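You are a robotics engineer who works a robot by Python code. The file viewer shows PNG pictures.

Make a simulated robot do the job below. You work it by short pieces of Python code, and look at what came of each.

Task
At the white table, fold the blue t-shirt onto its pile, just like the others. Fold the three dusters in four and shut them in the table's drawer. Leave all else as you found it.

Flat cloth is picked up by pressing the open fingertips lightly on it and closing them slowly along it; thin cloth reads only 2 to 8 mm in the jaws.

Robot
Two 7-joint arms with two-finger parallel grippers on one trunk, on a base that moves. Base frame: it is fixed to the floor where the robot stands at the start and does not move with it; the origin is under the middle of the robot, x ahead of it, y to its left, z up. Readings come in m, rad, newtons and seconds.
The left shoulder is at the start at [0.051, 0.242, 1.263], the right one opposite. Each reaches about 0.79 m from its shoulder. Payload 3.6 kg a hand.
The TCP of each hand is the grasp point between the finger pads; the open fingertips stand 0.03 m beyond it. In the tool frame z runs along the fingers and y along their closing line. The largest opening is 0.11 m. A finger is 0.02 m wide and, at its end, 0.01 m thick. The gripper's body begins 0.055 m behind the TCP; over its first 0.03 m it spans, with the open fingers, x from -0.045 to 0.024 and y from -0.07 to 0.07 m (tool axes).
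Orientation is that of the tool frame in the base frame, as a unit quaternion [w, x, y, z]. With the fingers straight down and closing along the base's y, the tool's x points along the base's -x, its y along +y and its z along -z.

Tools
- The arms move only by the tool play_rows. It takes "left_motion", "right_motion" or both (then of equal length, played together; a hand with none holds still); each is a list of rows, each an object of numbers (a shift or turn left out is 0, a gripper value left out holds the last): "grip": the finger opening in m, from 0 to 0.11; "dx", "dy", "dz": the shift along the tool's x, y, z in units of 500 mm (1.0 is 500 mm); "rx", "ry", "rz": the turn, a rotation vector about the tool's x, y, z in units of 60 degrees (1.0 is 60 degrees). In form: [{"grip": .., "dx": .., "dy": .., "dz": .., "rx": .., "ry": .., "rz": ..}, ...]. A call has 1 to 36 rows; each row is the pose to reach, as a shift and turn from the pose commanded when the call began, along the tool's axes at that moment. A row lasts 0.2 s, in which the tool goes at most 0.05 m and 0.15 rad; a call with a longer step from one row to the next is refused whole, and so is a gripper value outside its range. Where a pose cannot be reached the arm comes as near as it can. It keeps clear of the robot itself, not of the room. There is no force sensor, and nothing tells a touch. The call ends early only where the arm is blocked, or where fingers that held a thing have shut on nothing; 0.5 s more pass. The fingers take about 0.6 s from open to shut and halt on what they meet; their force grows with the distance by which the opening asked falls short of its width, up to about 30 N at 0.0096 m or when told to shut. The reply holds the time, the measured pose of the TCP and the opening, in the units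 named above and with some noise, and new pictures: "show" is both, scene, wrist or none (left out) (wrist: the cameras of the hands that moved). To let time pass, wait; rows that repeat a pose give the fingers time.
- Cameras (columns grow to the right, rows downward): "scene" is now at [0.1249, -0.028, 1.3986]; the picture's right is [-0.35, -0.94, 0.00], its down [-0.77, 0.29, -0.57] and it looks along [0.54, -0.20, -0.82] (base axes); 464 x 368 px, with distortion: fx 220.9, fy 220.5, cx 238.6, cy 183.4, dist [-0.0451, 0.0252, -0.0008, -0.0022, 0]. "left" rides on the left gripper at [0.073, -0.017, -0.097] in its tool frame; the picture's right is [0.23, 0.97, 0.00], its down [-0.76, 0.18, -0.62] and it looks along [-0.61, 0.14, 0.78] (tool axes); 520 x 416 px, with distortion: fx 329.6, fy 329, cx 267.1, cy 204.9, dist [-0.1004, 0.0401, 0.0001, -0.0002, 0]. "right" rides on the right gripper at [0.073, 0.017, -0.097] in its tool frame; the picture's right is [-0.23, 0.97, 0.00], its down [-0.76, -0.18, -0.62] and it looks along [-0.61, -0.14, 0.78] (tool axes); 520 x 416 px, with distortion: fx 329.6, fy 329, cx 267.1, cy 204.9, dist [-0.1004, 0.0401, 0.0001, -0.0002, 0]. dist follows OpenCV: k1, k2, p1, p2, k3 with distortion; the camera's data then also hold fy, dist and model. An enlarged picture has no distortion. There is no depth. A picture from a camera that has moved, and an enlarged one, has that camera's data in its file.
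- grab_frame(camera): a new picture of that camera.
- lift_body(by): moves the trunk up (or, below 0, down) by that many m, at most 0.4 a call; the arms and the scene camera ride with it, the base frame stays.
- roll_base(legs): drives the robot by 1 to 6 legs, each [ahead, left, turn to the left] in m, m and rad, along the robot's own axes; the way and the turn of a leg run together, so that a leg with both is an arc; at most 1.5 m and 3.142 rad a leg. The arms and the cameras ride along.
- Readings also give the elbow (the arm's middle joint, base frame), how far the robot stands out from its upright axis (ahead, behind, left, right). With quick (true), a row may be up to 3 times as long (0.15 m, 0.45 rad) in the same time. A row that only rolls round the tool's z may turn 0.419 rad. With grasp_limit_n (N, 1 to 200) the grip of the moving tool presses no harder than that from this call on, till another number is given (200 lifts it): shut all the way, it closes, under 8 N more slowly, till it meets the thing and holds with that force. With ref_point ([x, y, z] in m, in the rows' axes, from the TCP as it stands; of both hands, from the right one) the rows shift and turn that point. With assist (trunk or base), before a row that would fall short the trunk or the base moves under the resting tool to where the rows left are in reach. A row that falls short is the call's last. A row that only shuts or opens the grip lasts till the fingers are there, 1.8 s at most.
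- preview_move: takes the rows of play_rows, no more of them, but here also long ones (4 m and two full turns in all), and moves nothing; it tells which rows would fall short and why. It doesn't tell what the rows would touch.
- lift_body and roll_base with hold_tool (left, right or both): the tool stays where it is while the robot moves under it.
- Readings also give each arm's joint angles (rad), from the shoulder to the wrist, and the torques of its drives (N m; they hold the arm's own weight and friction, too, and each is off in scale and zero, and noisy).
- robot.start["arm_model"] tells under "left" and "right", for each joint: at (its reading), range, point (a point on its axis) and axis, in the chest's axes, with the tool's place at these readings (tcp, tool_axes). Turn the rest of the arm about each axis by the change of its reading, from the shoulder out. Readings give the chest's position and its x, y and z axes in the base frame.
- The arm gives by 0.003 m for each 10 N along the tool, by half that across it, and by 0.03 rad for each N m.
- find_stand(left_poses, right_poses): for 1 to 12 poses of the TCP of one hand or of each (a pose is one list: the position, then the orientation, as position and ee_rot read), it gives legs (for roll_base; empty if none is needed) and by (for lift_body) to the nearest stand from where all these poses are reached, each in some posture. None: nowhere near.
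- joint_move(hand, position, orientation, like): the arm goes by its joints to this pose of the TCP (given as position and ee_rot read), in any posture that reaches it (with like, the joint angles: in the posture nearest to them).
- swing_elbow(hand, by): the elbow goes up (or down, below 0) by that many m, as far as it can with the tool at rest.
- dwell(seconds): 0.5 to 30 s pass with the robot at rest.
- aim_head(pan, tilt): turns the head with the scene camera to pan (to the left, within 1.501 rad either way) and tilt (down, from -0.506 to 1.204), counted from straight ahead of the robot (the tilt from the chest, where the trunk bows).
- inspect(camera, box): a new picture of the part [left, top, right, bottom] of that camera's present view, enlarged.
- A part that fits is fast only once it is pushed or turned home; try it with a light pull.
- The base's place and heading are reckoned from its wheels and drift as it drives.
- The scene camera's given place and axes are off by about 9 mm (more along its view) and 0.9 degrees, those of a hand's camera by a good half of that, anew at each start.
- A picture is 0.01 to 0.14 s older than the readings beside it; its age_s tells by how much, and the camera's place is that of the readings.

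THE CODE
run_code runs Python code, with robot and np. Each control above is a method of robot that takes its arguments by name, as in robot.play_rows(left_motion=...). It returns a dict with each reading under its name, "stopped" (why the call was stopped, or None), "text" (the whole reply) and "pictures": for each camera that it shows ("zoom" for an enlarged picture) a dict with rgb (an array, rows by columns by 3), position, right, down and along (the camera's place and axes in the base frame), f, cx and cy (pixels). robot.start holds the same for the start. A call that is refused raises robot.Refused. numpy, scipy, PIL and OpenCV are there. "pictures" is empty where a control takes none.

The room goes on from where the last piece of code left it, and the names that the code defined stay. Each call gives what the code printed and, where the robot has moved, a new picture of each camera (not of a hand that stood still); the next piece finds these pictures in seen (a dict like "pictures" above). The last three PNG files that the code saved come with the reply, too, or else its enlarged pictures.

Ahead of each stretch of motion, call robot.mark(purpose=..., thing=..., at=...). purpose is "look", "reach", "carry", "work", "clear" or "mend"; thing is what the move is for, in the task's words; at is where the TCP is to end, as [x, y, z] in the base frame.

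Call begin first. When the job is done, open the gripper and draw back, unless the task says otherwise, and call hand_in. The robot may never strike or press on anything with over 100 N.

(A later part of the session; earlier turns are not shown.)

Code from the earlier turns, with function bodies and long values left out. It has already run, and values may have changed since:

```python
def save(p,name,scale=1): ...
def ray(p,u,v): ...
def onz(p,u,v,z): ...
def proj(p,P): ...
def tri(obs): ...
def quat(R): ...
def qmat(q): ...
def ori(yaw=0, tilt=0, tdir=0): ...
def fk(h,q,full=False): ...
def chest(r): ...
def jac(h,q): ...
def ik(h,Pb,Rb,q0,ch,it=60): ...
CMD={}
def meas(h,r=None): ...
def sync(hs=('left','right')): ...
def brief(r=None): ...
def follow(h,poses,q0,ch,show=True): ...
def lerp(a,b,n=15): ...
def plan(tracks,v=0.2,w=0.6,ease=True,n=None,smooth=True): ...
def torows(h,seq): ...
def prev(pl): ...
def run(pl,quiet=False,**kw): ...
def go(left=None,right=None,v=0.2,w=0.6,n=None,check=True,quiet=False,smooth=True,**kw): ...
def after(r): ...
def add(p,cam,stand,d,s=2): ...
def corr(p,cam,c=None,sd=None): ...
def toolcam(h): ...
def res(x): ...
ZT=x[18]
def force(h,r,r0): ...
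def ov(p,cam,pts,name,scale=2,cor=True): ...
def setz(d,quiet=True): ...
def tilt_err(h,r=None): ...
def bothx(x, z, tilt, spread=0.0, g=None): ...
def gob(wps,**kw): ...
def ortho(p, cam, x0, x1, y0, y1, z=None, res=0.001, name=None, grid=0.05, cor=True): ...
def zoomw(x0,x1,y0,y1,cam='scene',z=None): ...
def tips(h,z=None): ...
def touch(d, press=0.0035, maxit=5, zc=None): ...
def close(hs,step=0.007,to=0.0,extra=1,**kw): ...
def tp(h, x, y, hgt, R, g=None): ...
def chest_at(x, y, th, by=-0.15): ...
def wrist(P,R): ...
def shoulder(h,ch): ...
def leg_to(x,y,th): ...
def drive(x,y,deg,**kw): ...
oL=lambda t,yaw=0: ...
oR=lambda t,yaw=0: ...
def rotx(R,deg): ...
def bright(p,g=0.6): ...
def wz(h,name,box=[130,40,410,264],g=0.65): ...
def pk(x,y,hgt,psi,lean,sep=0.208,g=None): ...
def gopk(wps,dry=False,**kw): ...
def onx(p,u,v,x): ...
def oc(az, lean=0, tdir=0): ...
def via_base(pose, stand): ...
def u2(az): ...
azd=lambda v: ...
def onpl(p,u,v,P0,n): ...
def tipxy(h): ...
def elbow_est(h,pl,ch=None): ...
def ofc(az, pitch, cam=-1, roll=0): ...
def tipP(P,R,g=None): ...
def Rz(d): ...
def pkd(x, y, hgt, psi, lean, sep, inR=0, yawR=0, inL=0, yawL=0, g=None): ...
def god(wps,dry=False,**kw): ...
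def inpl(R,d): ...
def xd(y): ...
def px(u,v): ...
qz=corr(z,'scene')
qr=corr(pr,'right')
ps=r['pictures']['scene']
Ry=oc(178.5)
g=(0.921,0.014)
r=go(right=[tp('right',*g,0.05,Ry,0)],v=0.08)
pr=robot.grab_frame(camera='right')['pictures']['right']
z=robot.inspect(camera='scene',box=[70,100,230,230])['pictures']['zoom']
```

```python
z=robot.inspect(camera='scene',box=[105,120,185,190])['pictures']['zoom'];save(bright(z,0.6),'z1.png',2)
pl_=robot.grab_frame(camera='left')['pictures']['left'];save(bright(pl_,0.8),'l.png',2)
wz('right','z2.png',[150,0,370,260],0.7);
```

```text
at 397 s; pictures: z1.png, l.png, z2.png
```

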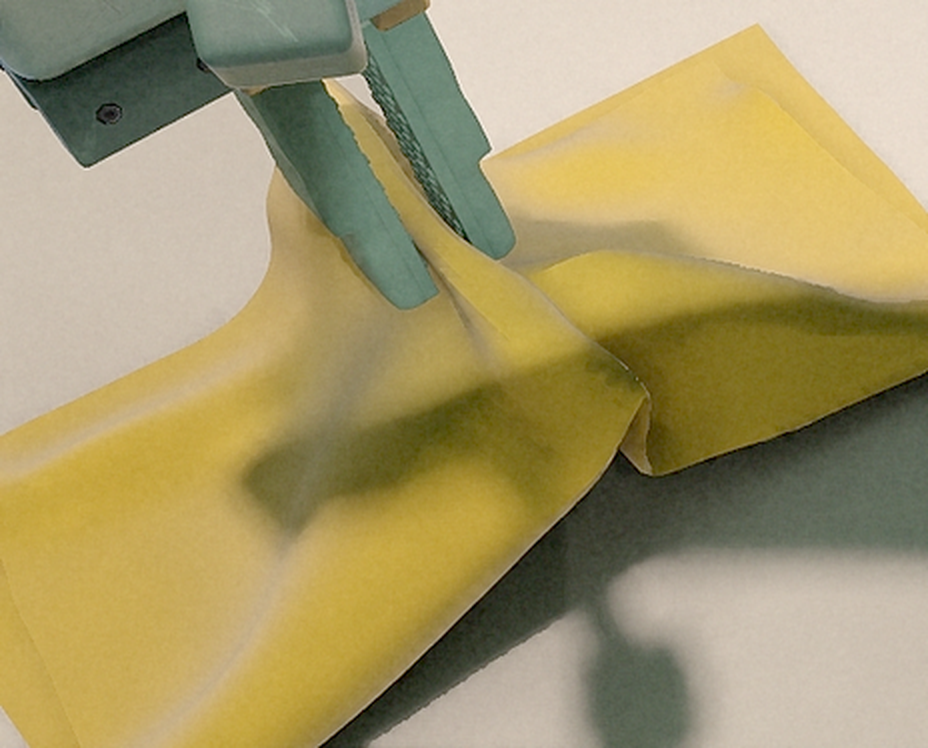

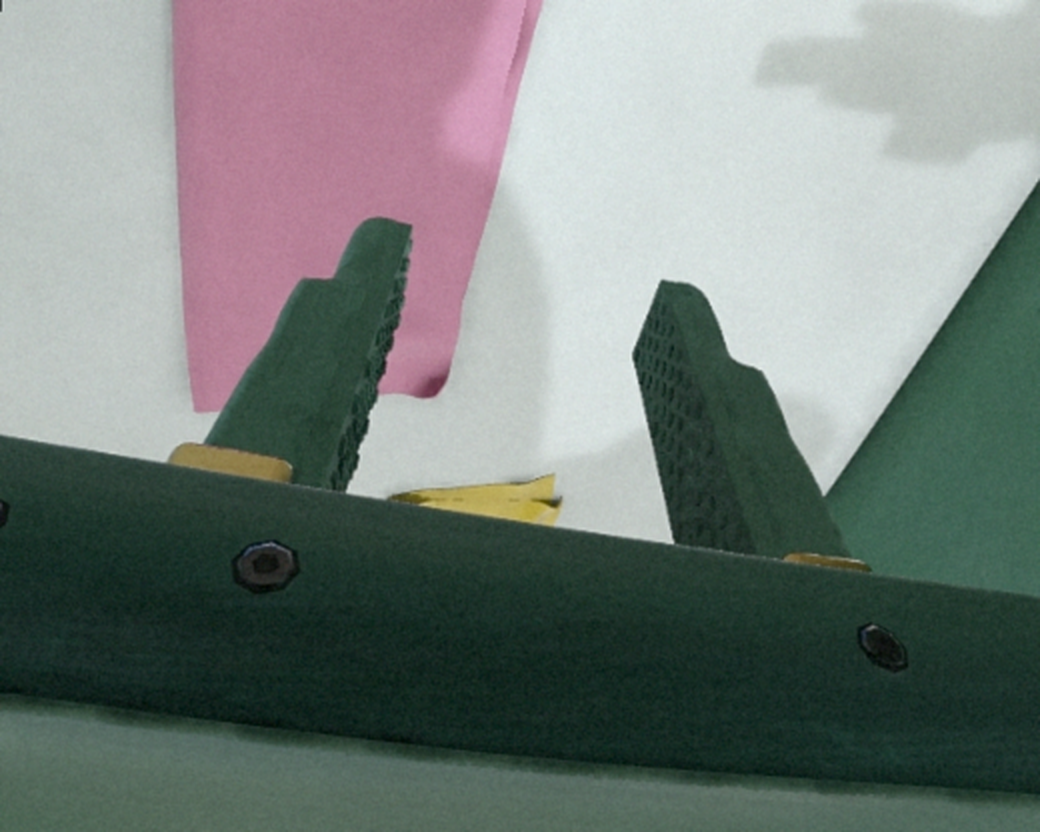

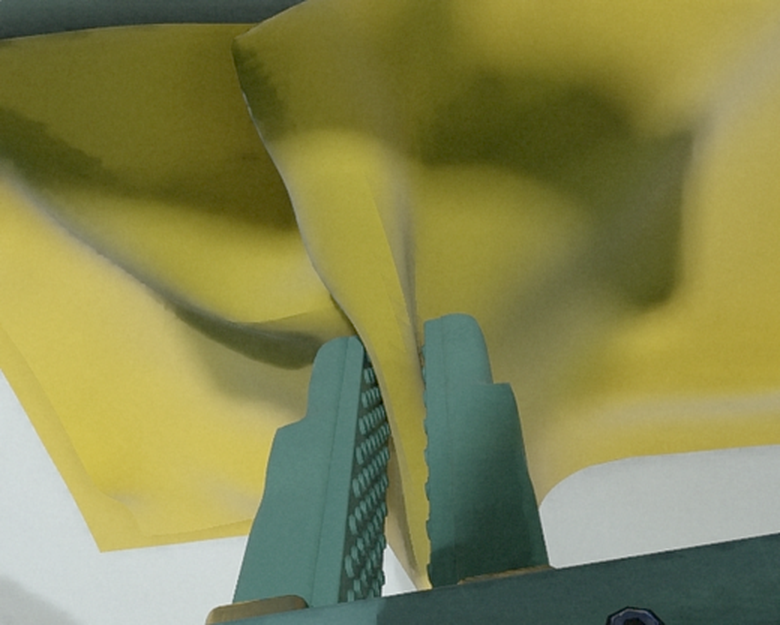

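```python
pr_a=pr
r=go(right=[tp('right',*g,0.082,Ry,0)],v=0.06)
pr=robot.grab_frame(camera='right')['pictures']['right'];save(bright(pr,0.85),'r.png',2)
z=robot.inspect(camera='scene',box=[70,100,230,230])['pictures']['zoom'];save(bright(z,0.7),'z1.png',2)
```

```text
t 398.6 stopped None base [0.3136, 0.1607, -0.037] chest [0.392, 0.1592, 1.1172] bow 12.6 out [0.67, 0.29, 0.57, 0.39]
  left [0.8292, 0.4252, 1.0115] w 0.0502 q [ 1.51  1.   -0.95  2.08  2.12 -2.24  0.2 ] elb [0.612, 0.6439, 1.0769] err [-0.5  0.1  0.2]
  right [0.9212, 0.0137, 0.8891] w 0.0101 q [ 1.48  0.3  -1.13  1.2   1.96 -2.22  1.57] elb [0.6951, -0.162, 1.0331] err [ 0.2 -0.3 -0.9]
at 399 s; pictures: scene, right, r.png, z1.png
```

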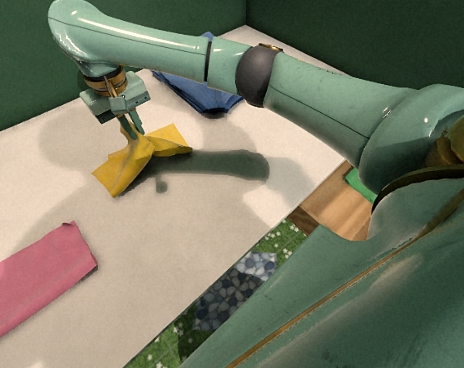

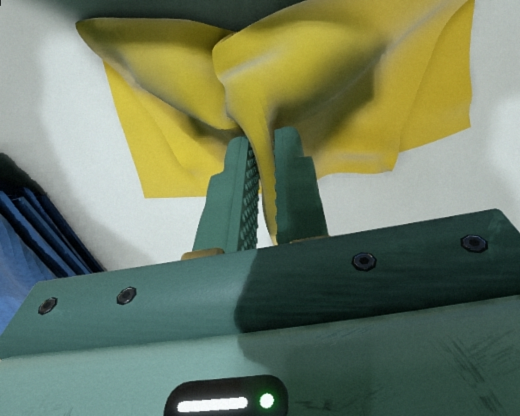

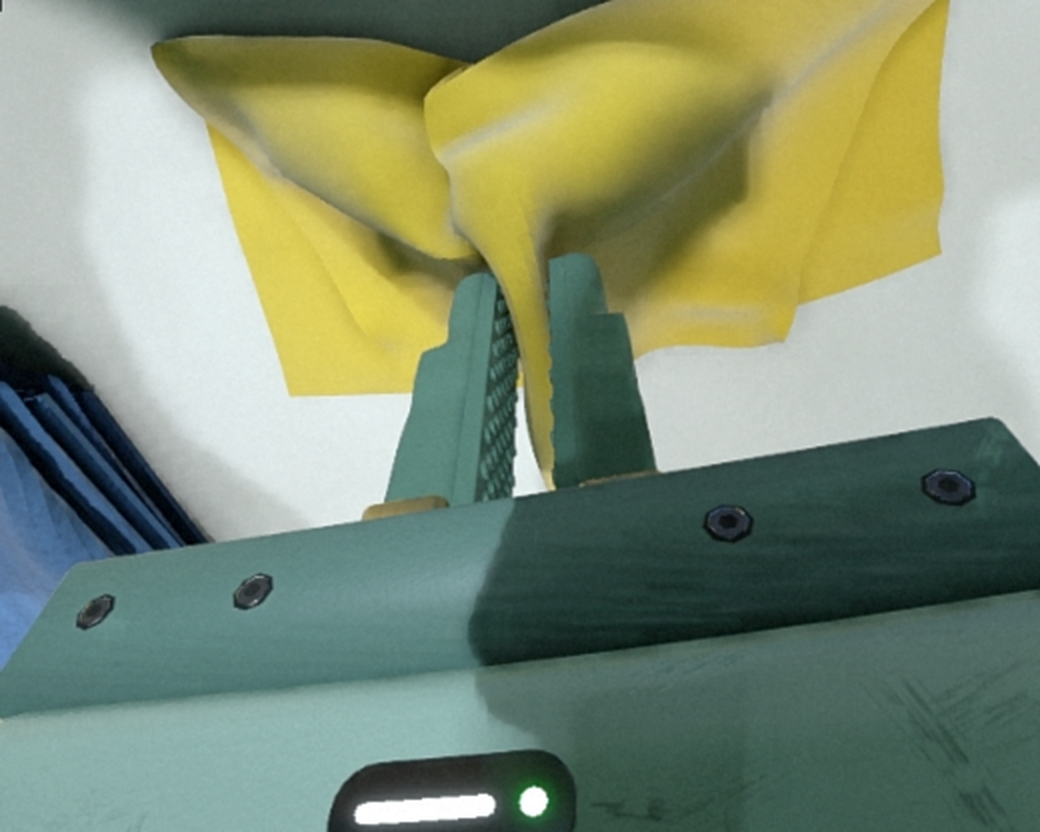

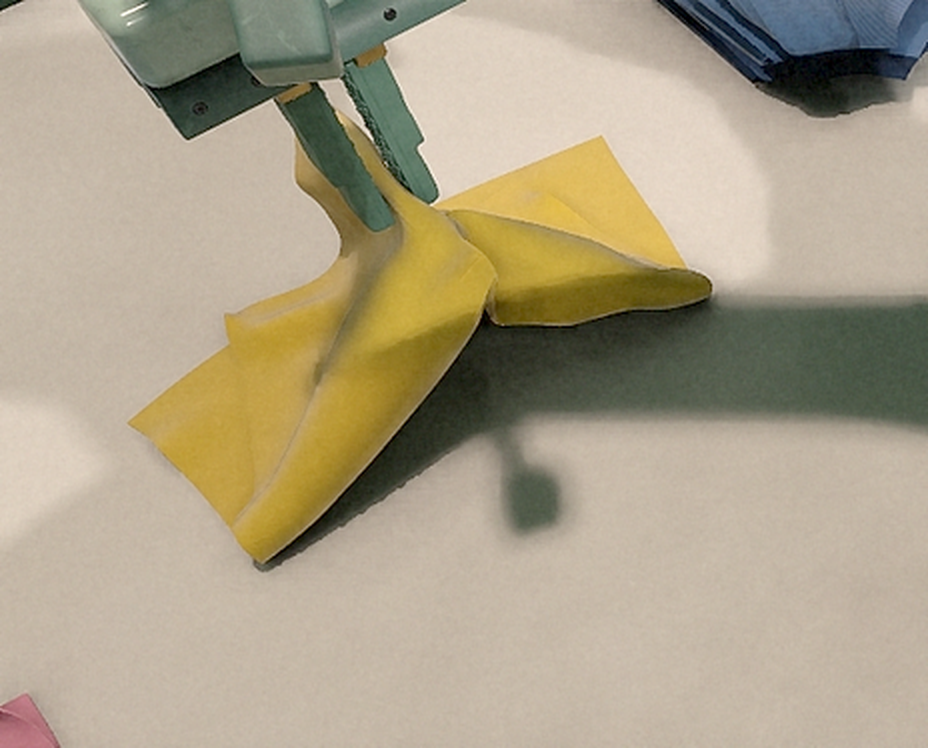

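```python
robot.mark(purpose='mend',thing='yellow duster',at=[g[0],g[1],0.81])
r=go(right=[tp('right',*g,0.002,Ry,0)],v=0.07)
z=robot.inspect(camera='scene',box=[70,100,230,230])['pictures']['zoom'];save(bright(z,0.7),'z0.png',2)
pr=robot.grab_frame(camera='right')['pictures']['right'];save(bright(pr,0.85),'r.png',2)
```

```text
t 400.7 stopped None base [0.3136, 0.1607, -0.037] chest [0.3917, 0.1594, 1.1173] bow 12.5 out [0.66, 0.29, 0.57, 0.38]
  left [0.829, 0.4254, 1.0115] w 0.0502 q [ 1.51  1.   -0.95  2.08  2.11 -2.24  0.2 ] elb [0.612, 0.6439, 1.0769] err [-0.7  0.3  0.2]
  right [0.9207, 0.0141, 0.8107] w 0.0102 q [ 1.35  0.28 -1.12  1.13  1.73 -2.03  1.4 ] elb [0.683, -0.1521, 0.9929] err [-0.3  0.1  0.7]
at 401 s; pictures: scene, right, z0.png, r.png
```

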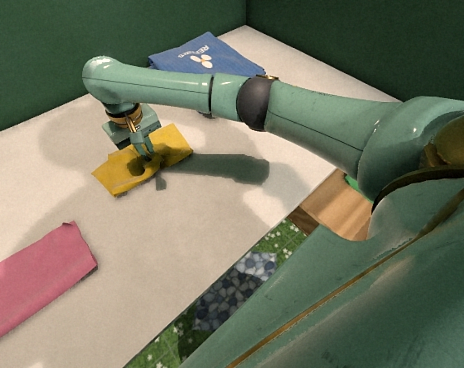

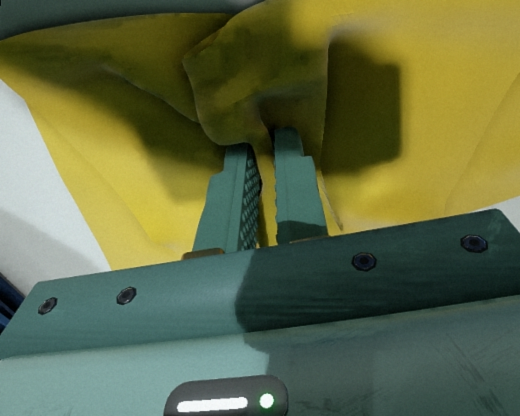

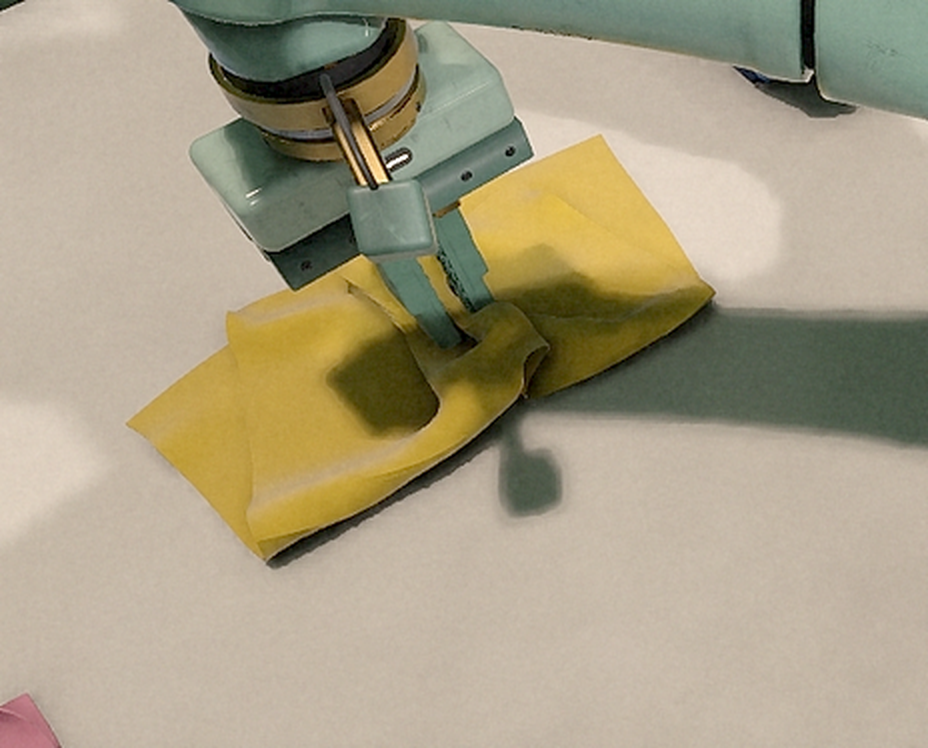

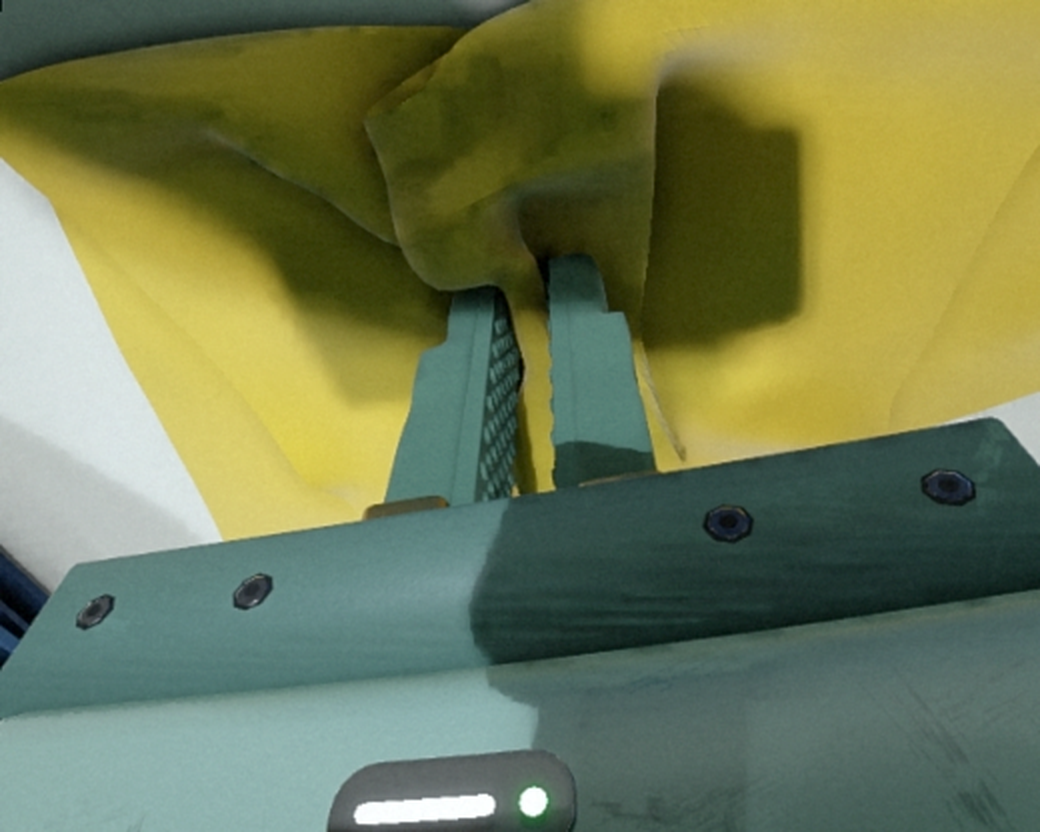

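```python
P0=CMD['right'][0].copy()
r=run({'right':[(P0,Ry,0.02),(P0,Ry,0.035),(P0,Ry,0.05)]},quiet=True)
r=go(right=[tp('right',*g,0.06,Ry,0.05),tp('right',0.92,-0.05,0.11,Ry,0.05)],v=0.15)
pr=robot.grab_frame(camera='right')['pictures']['right'];save(bright(pr,0.85),'r.png',2)
z=robot.inspect(camera='scene',box=[70,100,230,230])['pictures']['zoom'];save(bright(z,0.7),'z1.png',2)
ortho(z,'scene',0.78,1.06,-0.18,0.22,z=ZT+0.006,name='o.png',res=0.0005);
```

```text
t 403.4 stopped None base [0.3136, 0.1607, -0.037] chest [0.3919, 0.1591, 1.1172] bow 12.6 out [0.66, 0.29, 0.57, 0.43]
  left [0.8291, 0.4252, 1.0114] w 0.0502 q [ 1.5   1.   -0.95  2.08  2.12 -2.24  0.2 ] elb [0.612, 0.6439, 1.0769] err [-0.6  0.1  0.1]
  right [0.9203, -0.0506, 0.9183] w 0.0501 q [ 1.53  0.46 -1.12  1.27  2.07 -2.27  1.53] elb [0.683, -0.2081, 1.051] err [ 0.3 -0.6  0.3]
at 403 s; pictures: scene, right, r.png, z1.png, o.png
```

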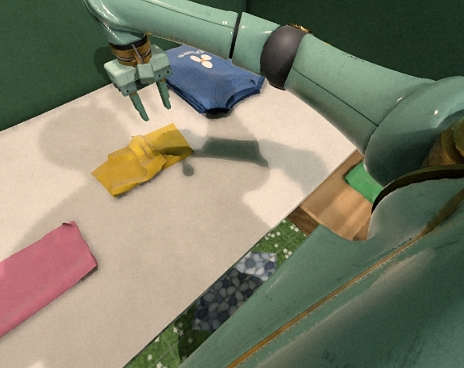

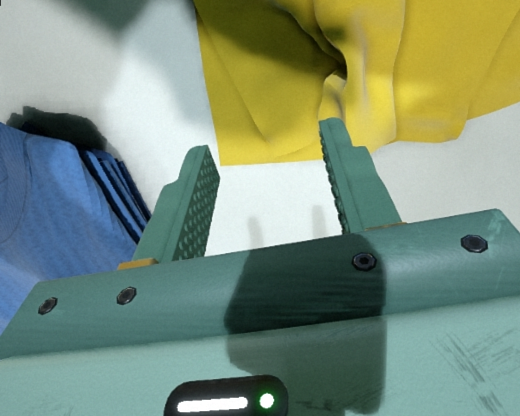

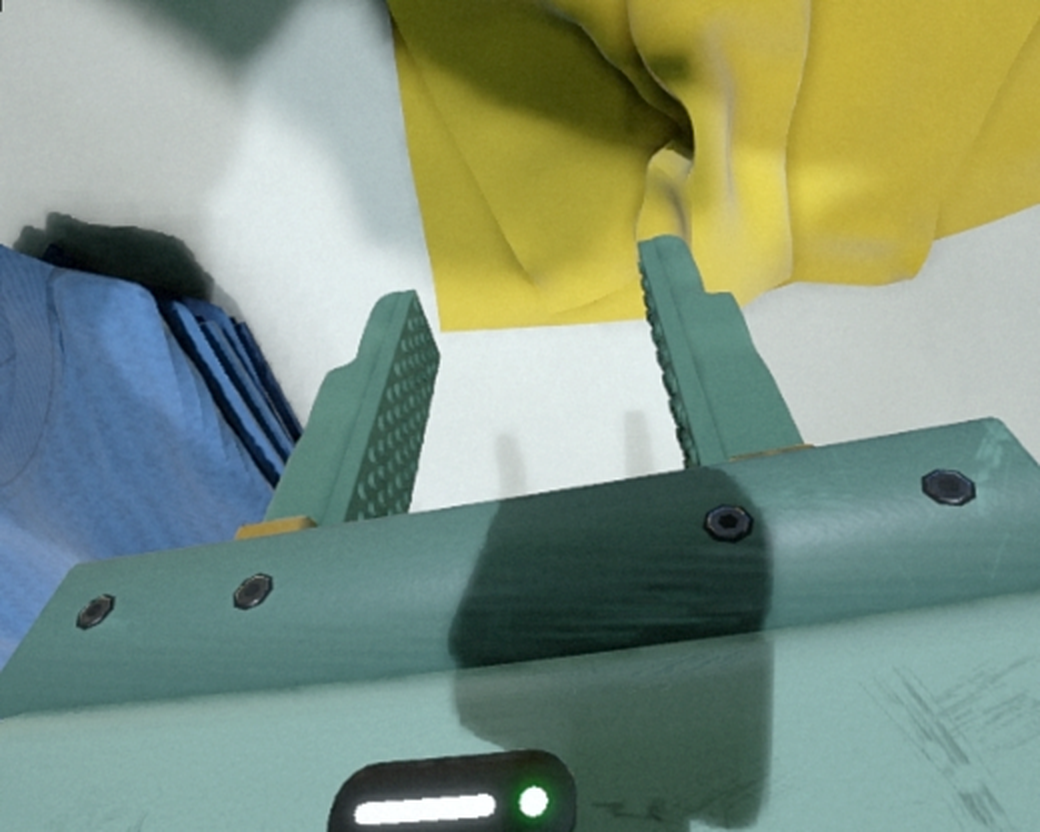

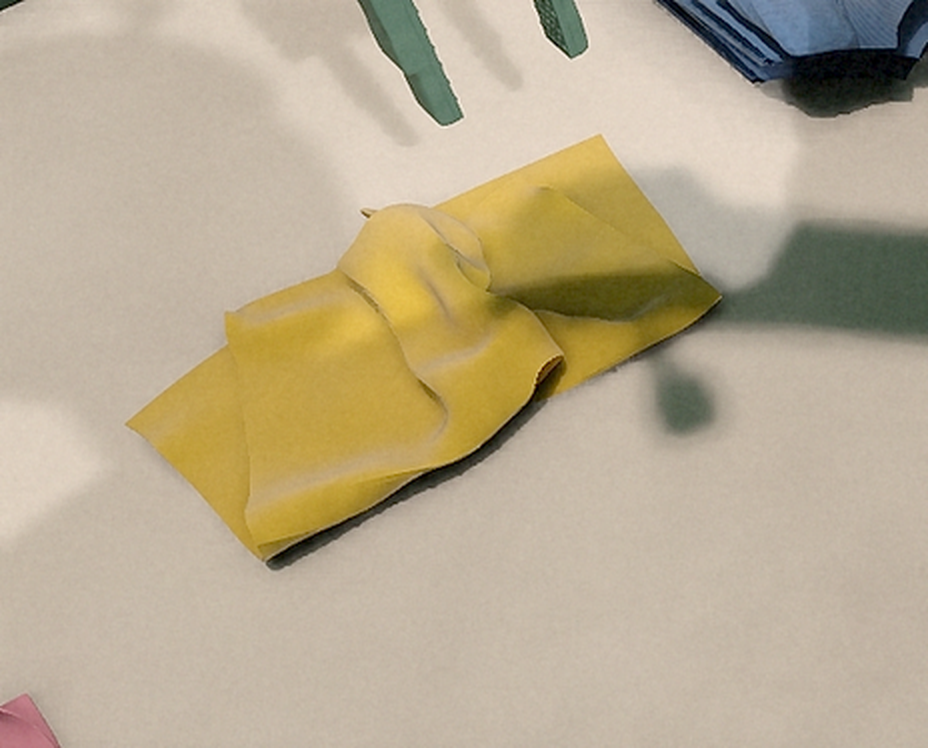

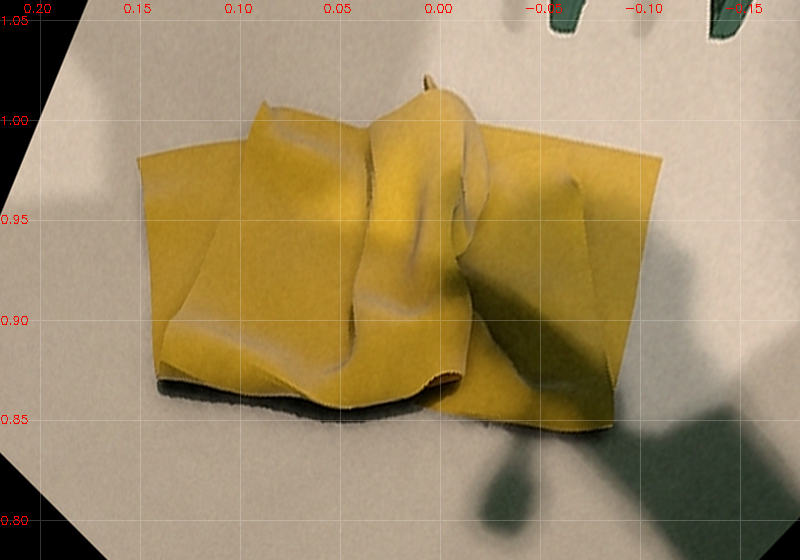

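```python
RL=oc(100,20,-30)
a0=(0.940,0.085);b0=(0.926,-0.051)
robot.mark(purpose='mend',thing='yellow duster',at=[b0[0],b0[1],0.808])
L=[tp('left',0.92,0.16,0.10,RL,0.0),tp('left',*a0,0.018,RL,0.0)]
Rr=[tp('right',0.924,-0.055,0.07,Ry,0.0),tp('right',*b0,0.018,Ry,0.0)]
print(prev(plan({'left':L,'right':Rr})))
r=go(left=L,right=Rr,v=0.18)
pr=robot.grab_frame(camera='right')['pictures']['right'];save(bright(pr,0.85),'r.png',2)
pl_=robot.grab_frame(camera='left')['pictures']['left'];save(bright(pl_,0.85),'l.png',2)
z=robot.inspect(camera='scene',box=[70,100,230,230])['pictures']['zoom'];save(bright(z,0.7),'z1.png',2)
```

```text
every row is in reach
t 407.2 stopped None base [0.3136, 0.1607, -0.037] chest [0.392, 0.1588, 1.1177] bow 12.5 out [0.67, 0.29, 0.3, 0.42]
  left [0.9308, 0.0901, 0.8305] w 0.0 q [ 1.33 -0.03 -1.15  1.09  1.3  -1.68  0.13] elb [0.7021, 0.3543, 0.9871] err [-0.3 -0.   0.8]
  right [0.9259, -0.0514, 0.8256] w 0.0 q [ 1.34  0.4  -1.06  1.17  1.77 -2.09  1.33] elb [0.6729, -0.19, 0.9979] err [-0.1 -0.4 -0.4]
at 407 s; pictures: scene, right, left, r.png, l.png, z1.png
```

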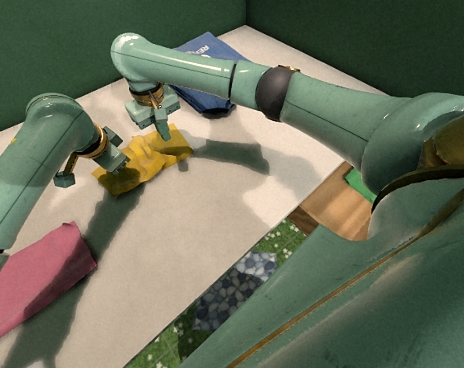

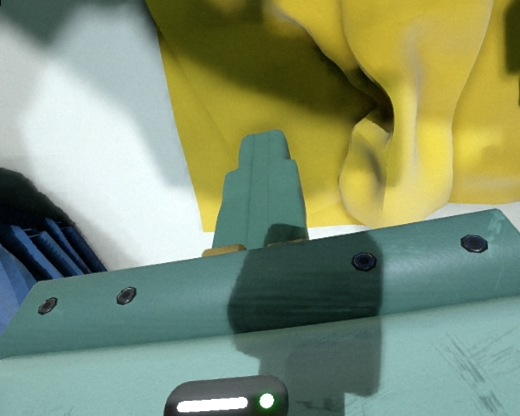

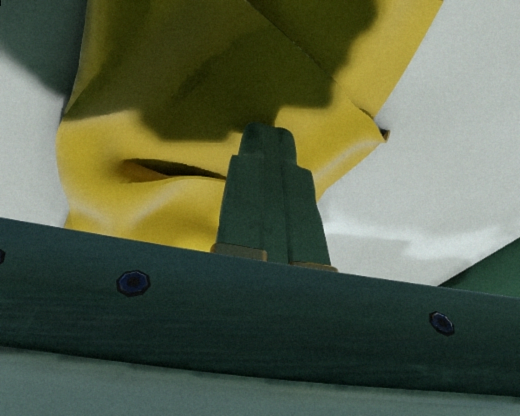

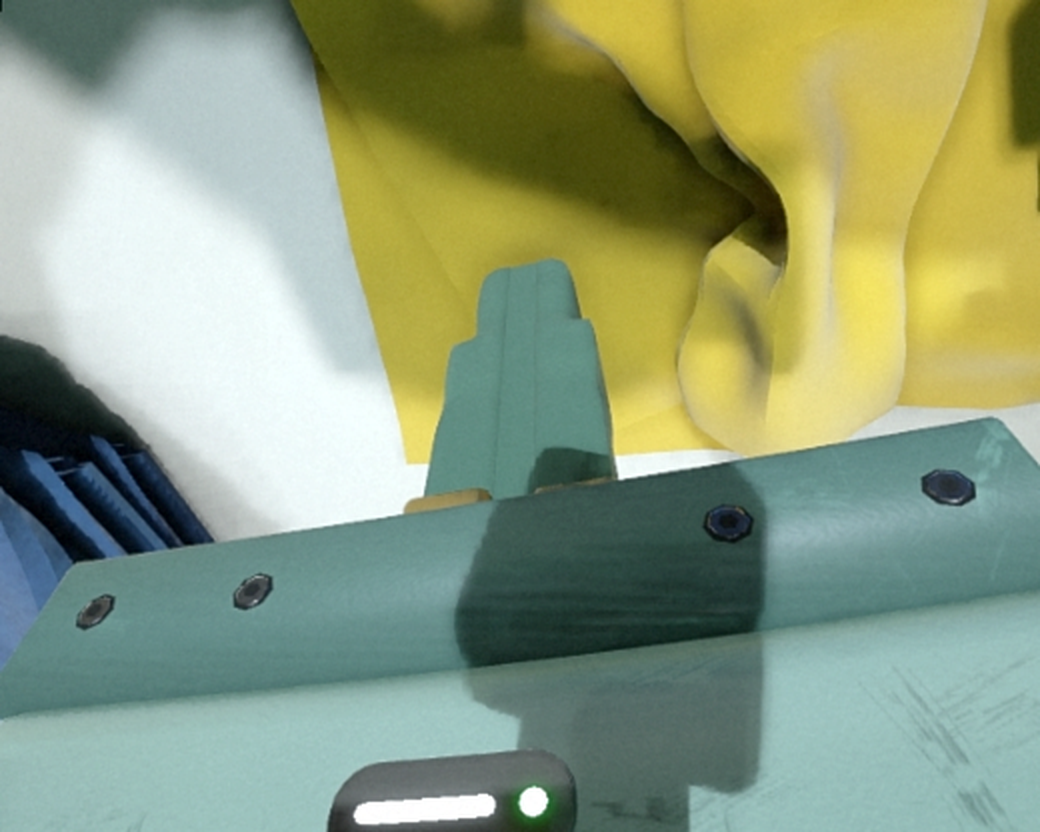

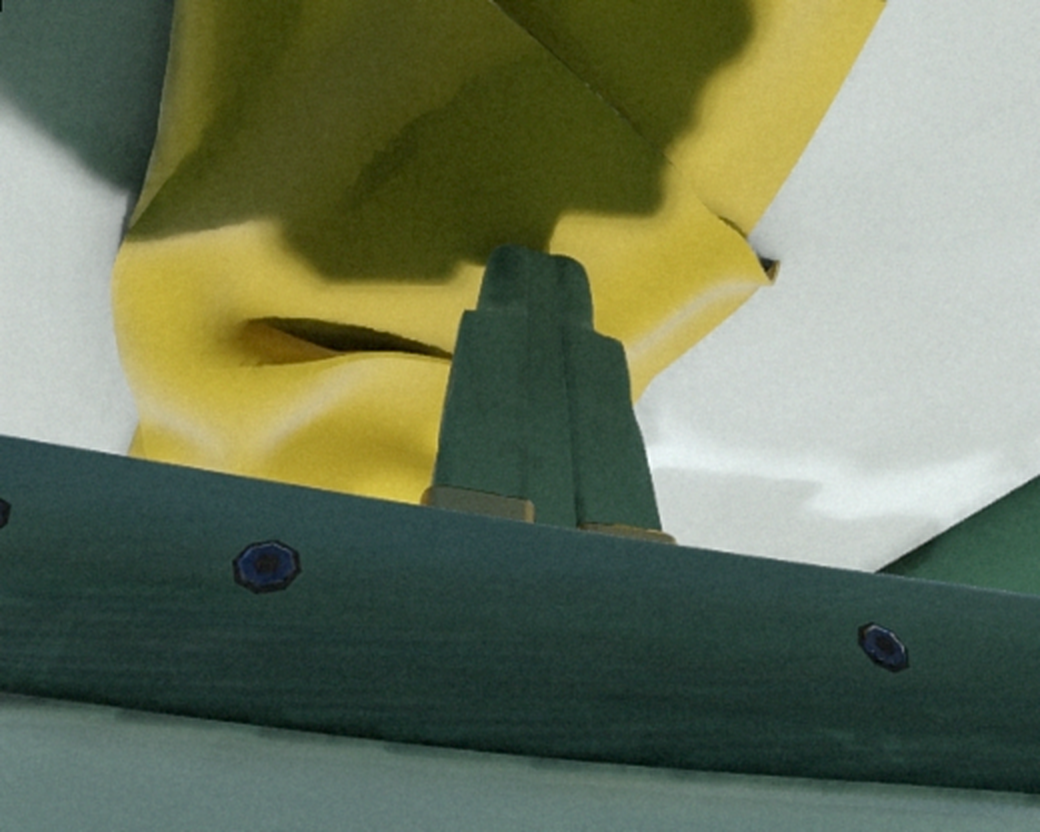

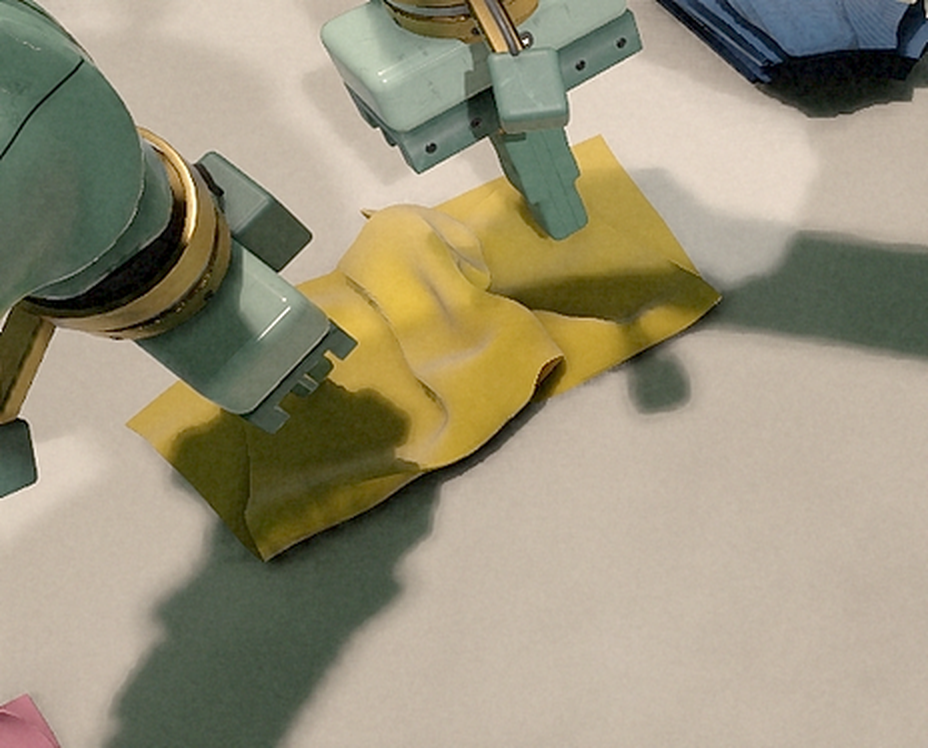

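```python
r=touch({'left':None,'right':None},press=0.003,zc={'left':0.8152,'right':0.8082})
PL=CMD['left'][0].copy();PR=CMD['right'][0].copy()
robot.mark(purpose='mend',thing='yellow duster',at=[float(v) for v in PR+[0.007,-0.058,0]])
r=go(left=[(PL+[0.006,0.048,0],)],right=[(PR+[0.007,-0.058,0],)],v=0.045)
pr=robot.grab_frame(camera='right')['pictures']['right'];save(bright(pr,0.85),'r.png',2)
pl_=robot.grab_frame(camera='left')['pictures']['left'];save(bright(pl_,0.85),'l.png',2)
z=robot.inspect(camera='scene',box=[70,100,230,230])['pictures']['zoom'];save(bright(z,0.7),'z1.png',2)
```

```text
touch {'left': (0.8154, np.float64(0.0032)), 'right': (0.8069, np.float64(0.0017))}
t 410.7 stopped None base [0.3136, 0.1607, -0.037] chest [0.3912, 0.1591, 1.1179] bow 12.5 out [0.69, 0.29, 0.32, 0.44]
  left [0.936, 0.1371, 0.8156] w 0.0 q [ 1.28  0.1  -1.13  1.2   1.3  -1.66  0.08] elb [0.6991, 0.3951, 0.9729] err [-1.1 -1.   3.4]
  right [0.9324, -0.1075, 0.8072] w 0.0 q [ 1.31  0.47 -1.01  1.09  1.71 -2.01  1.14] elb [0.6619, -0.2099, 0.993] err [-0.6  1.5  2. ]
at 411 s; pictures: scene, right, left, r.png, l.png, z1.png
```

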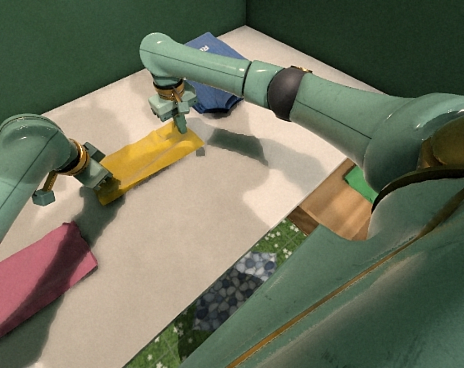

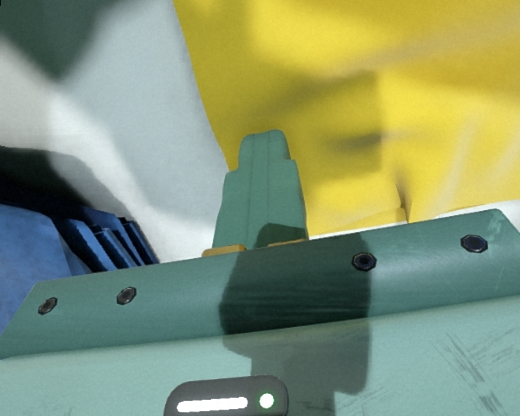

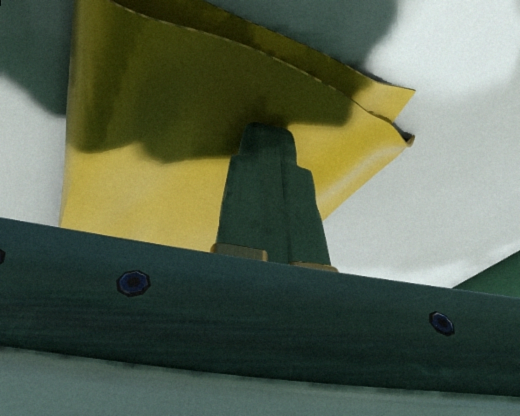

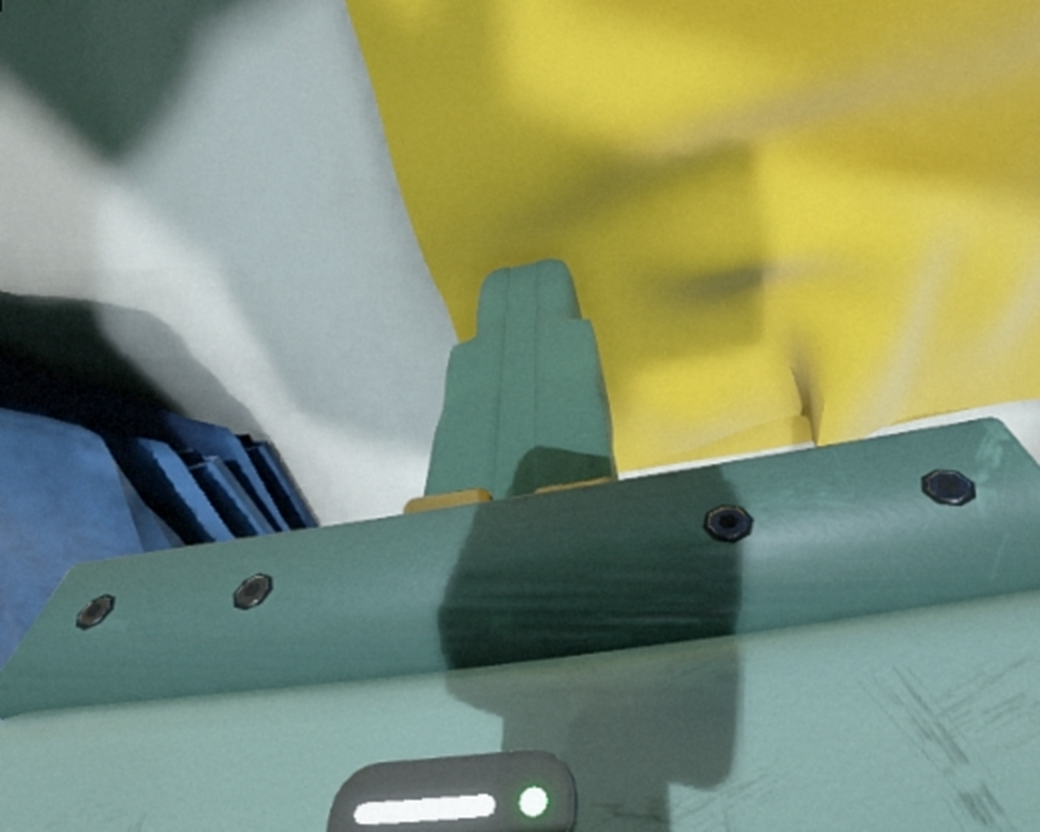

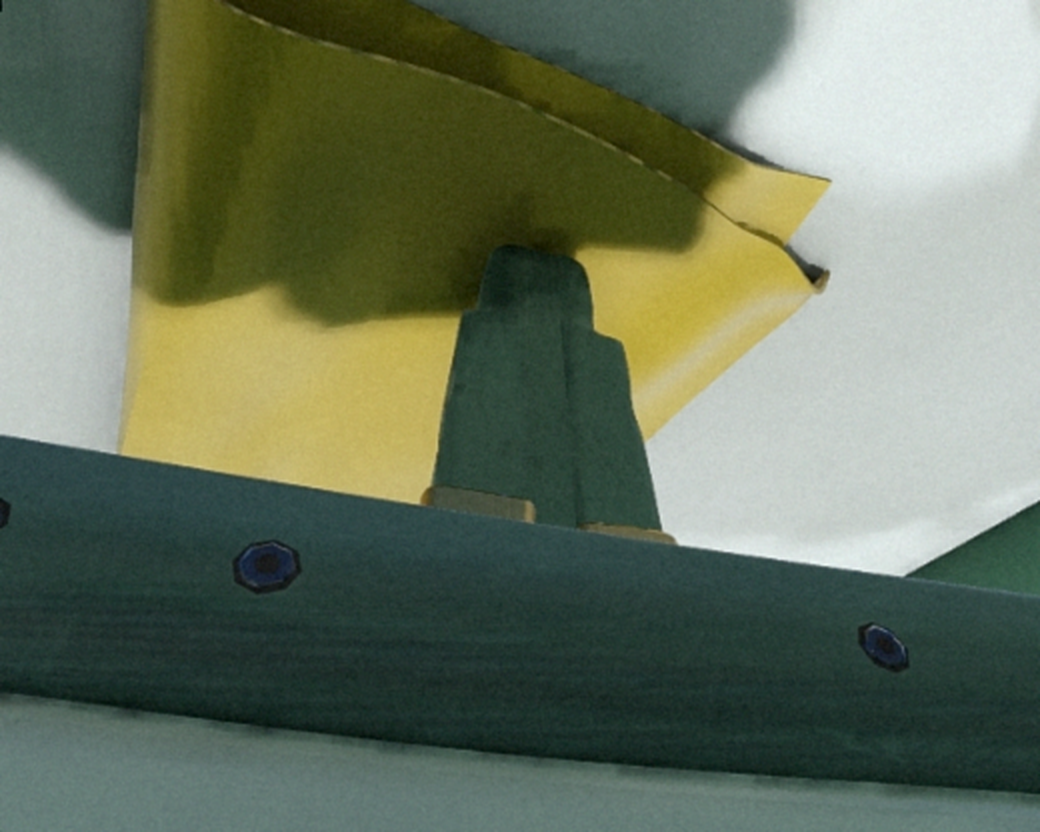

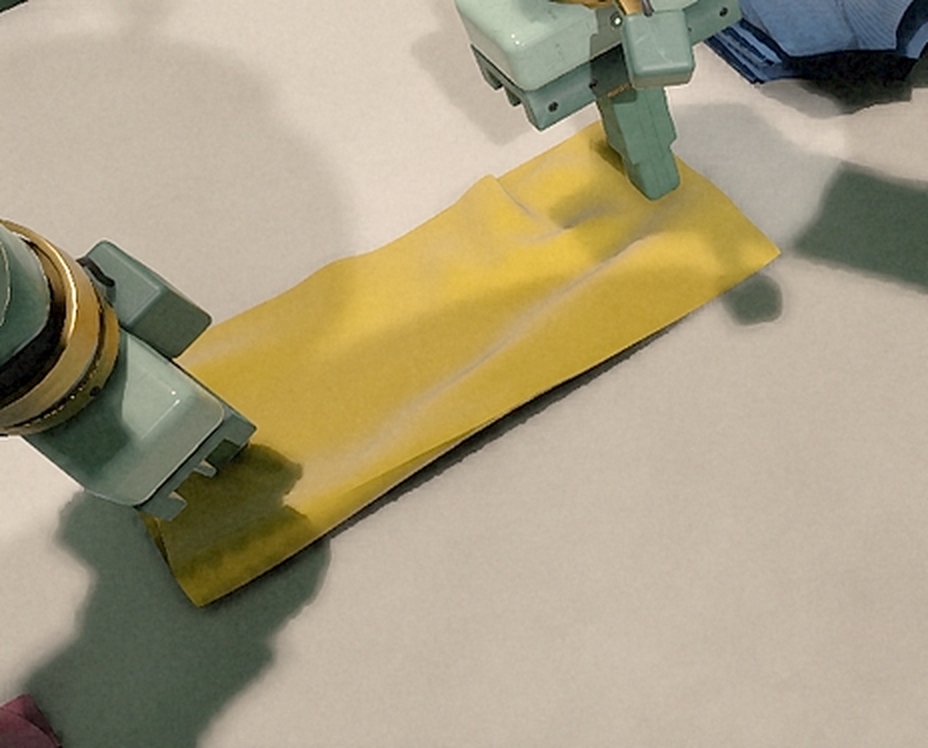

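```python
robot.mark(purpose='reach',thing='yellow duster',at=[0.92,-0.115,0.81])
Re=oc(178.5,4,88.5)   # fingers lean toward +y: the outer (right) finger is the lower one
PL=CMD['left'][0].copy();PR=CMD['right'][0].copy()
L=[(PL+[-0.003,0.003,0.03],RL,0.0),tp('left',0.80,0.36,0.19,oc(92),0.03)]
Rr=[(PR+[0,0,0.025],Ry,0.0),tp('right',0.92,-0.118,0.05,Re,0.065)]
r=go(left=L,right=Rr,v=0.2)
pr=robot.grab_frame(camera='right')['pictures']['right'];save(bright(pr,0.85),'r.png',2)
z=robot.inspect(camera='scene',box=[70,100,230,230])['pictures']['zoom'];save(bright(z,0.7),'z1.png',2)
a=ortho(z,'scene',0.80,1.04,-0.19,0.21,z=ZT+0.004,res=0.0005);b=ortho(pr,'right',0.80,1.04,-0.19,0.21,z=ZT+0.004,res=0.0005)
save(np.vstack([a,b]),'o.png')
```

```text
t 413.5 stopped None base [0.3136, 0.1607, -0.037] chest [0.3925, 0.159, 1.1162] bow 12.6 out [0.67, 0.29, 0.52, 0.47]
  left [0.7999, 0.3607, 1.004] w 0.029 q [ 1.73  0.82 -1.23  1.93  2.53 -2.37  0.5 ] elb [0.6599, 0.6011, 1.1078] err [-0.1  0.7  0.5]
  right [0.9196, -0.1202, 0.8573] w 0.065 q [ 1.35  0.58 -0.99  1.24  1.9  -2.13  1.25] elb [0.6541, -0.241, 1.0101] err [-0.3 -0.1 -0.6]
at 414 s; pictures: scene, right, left, r.png, z1.png, o.png
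```

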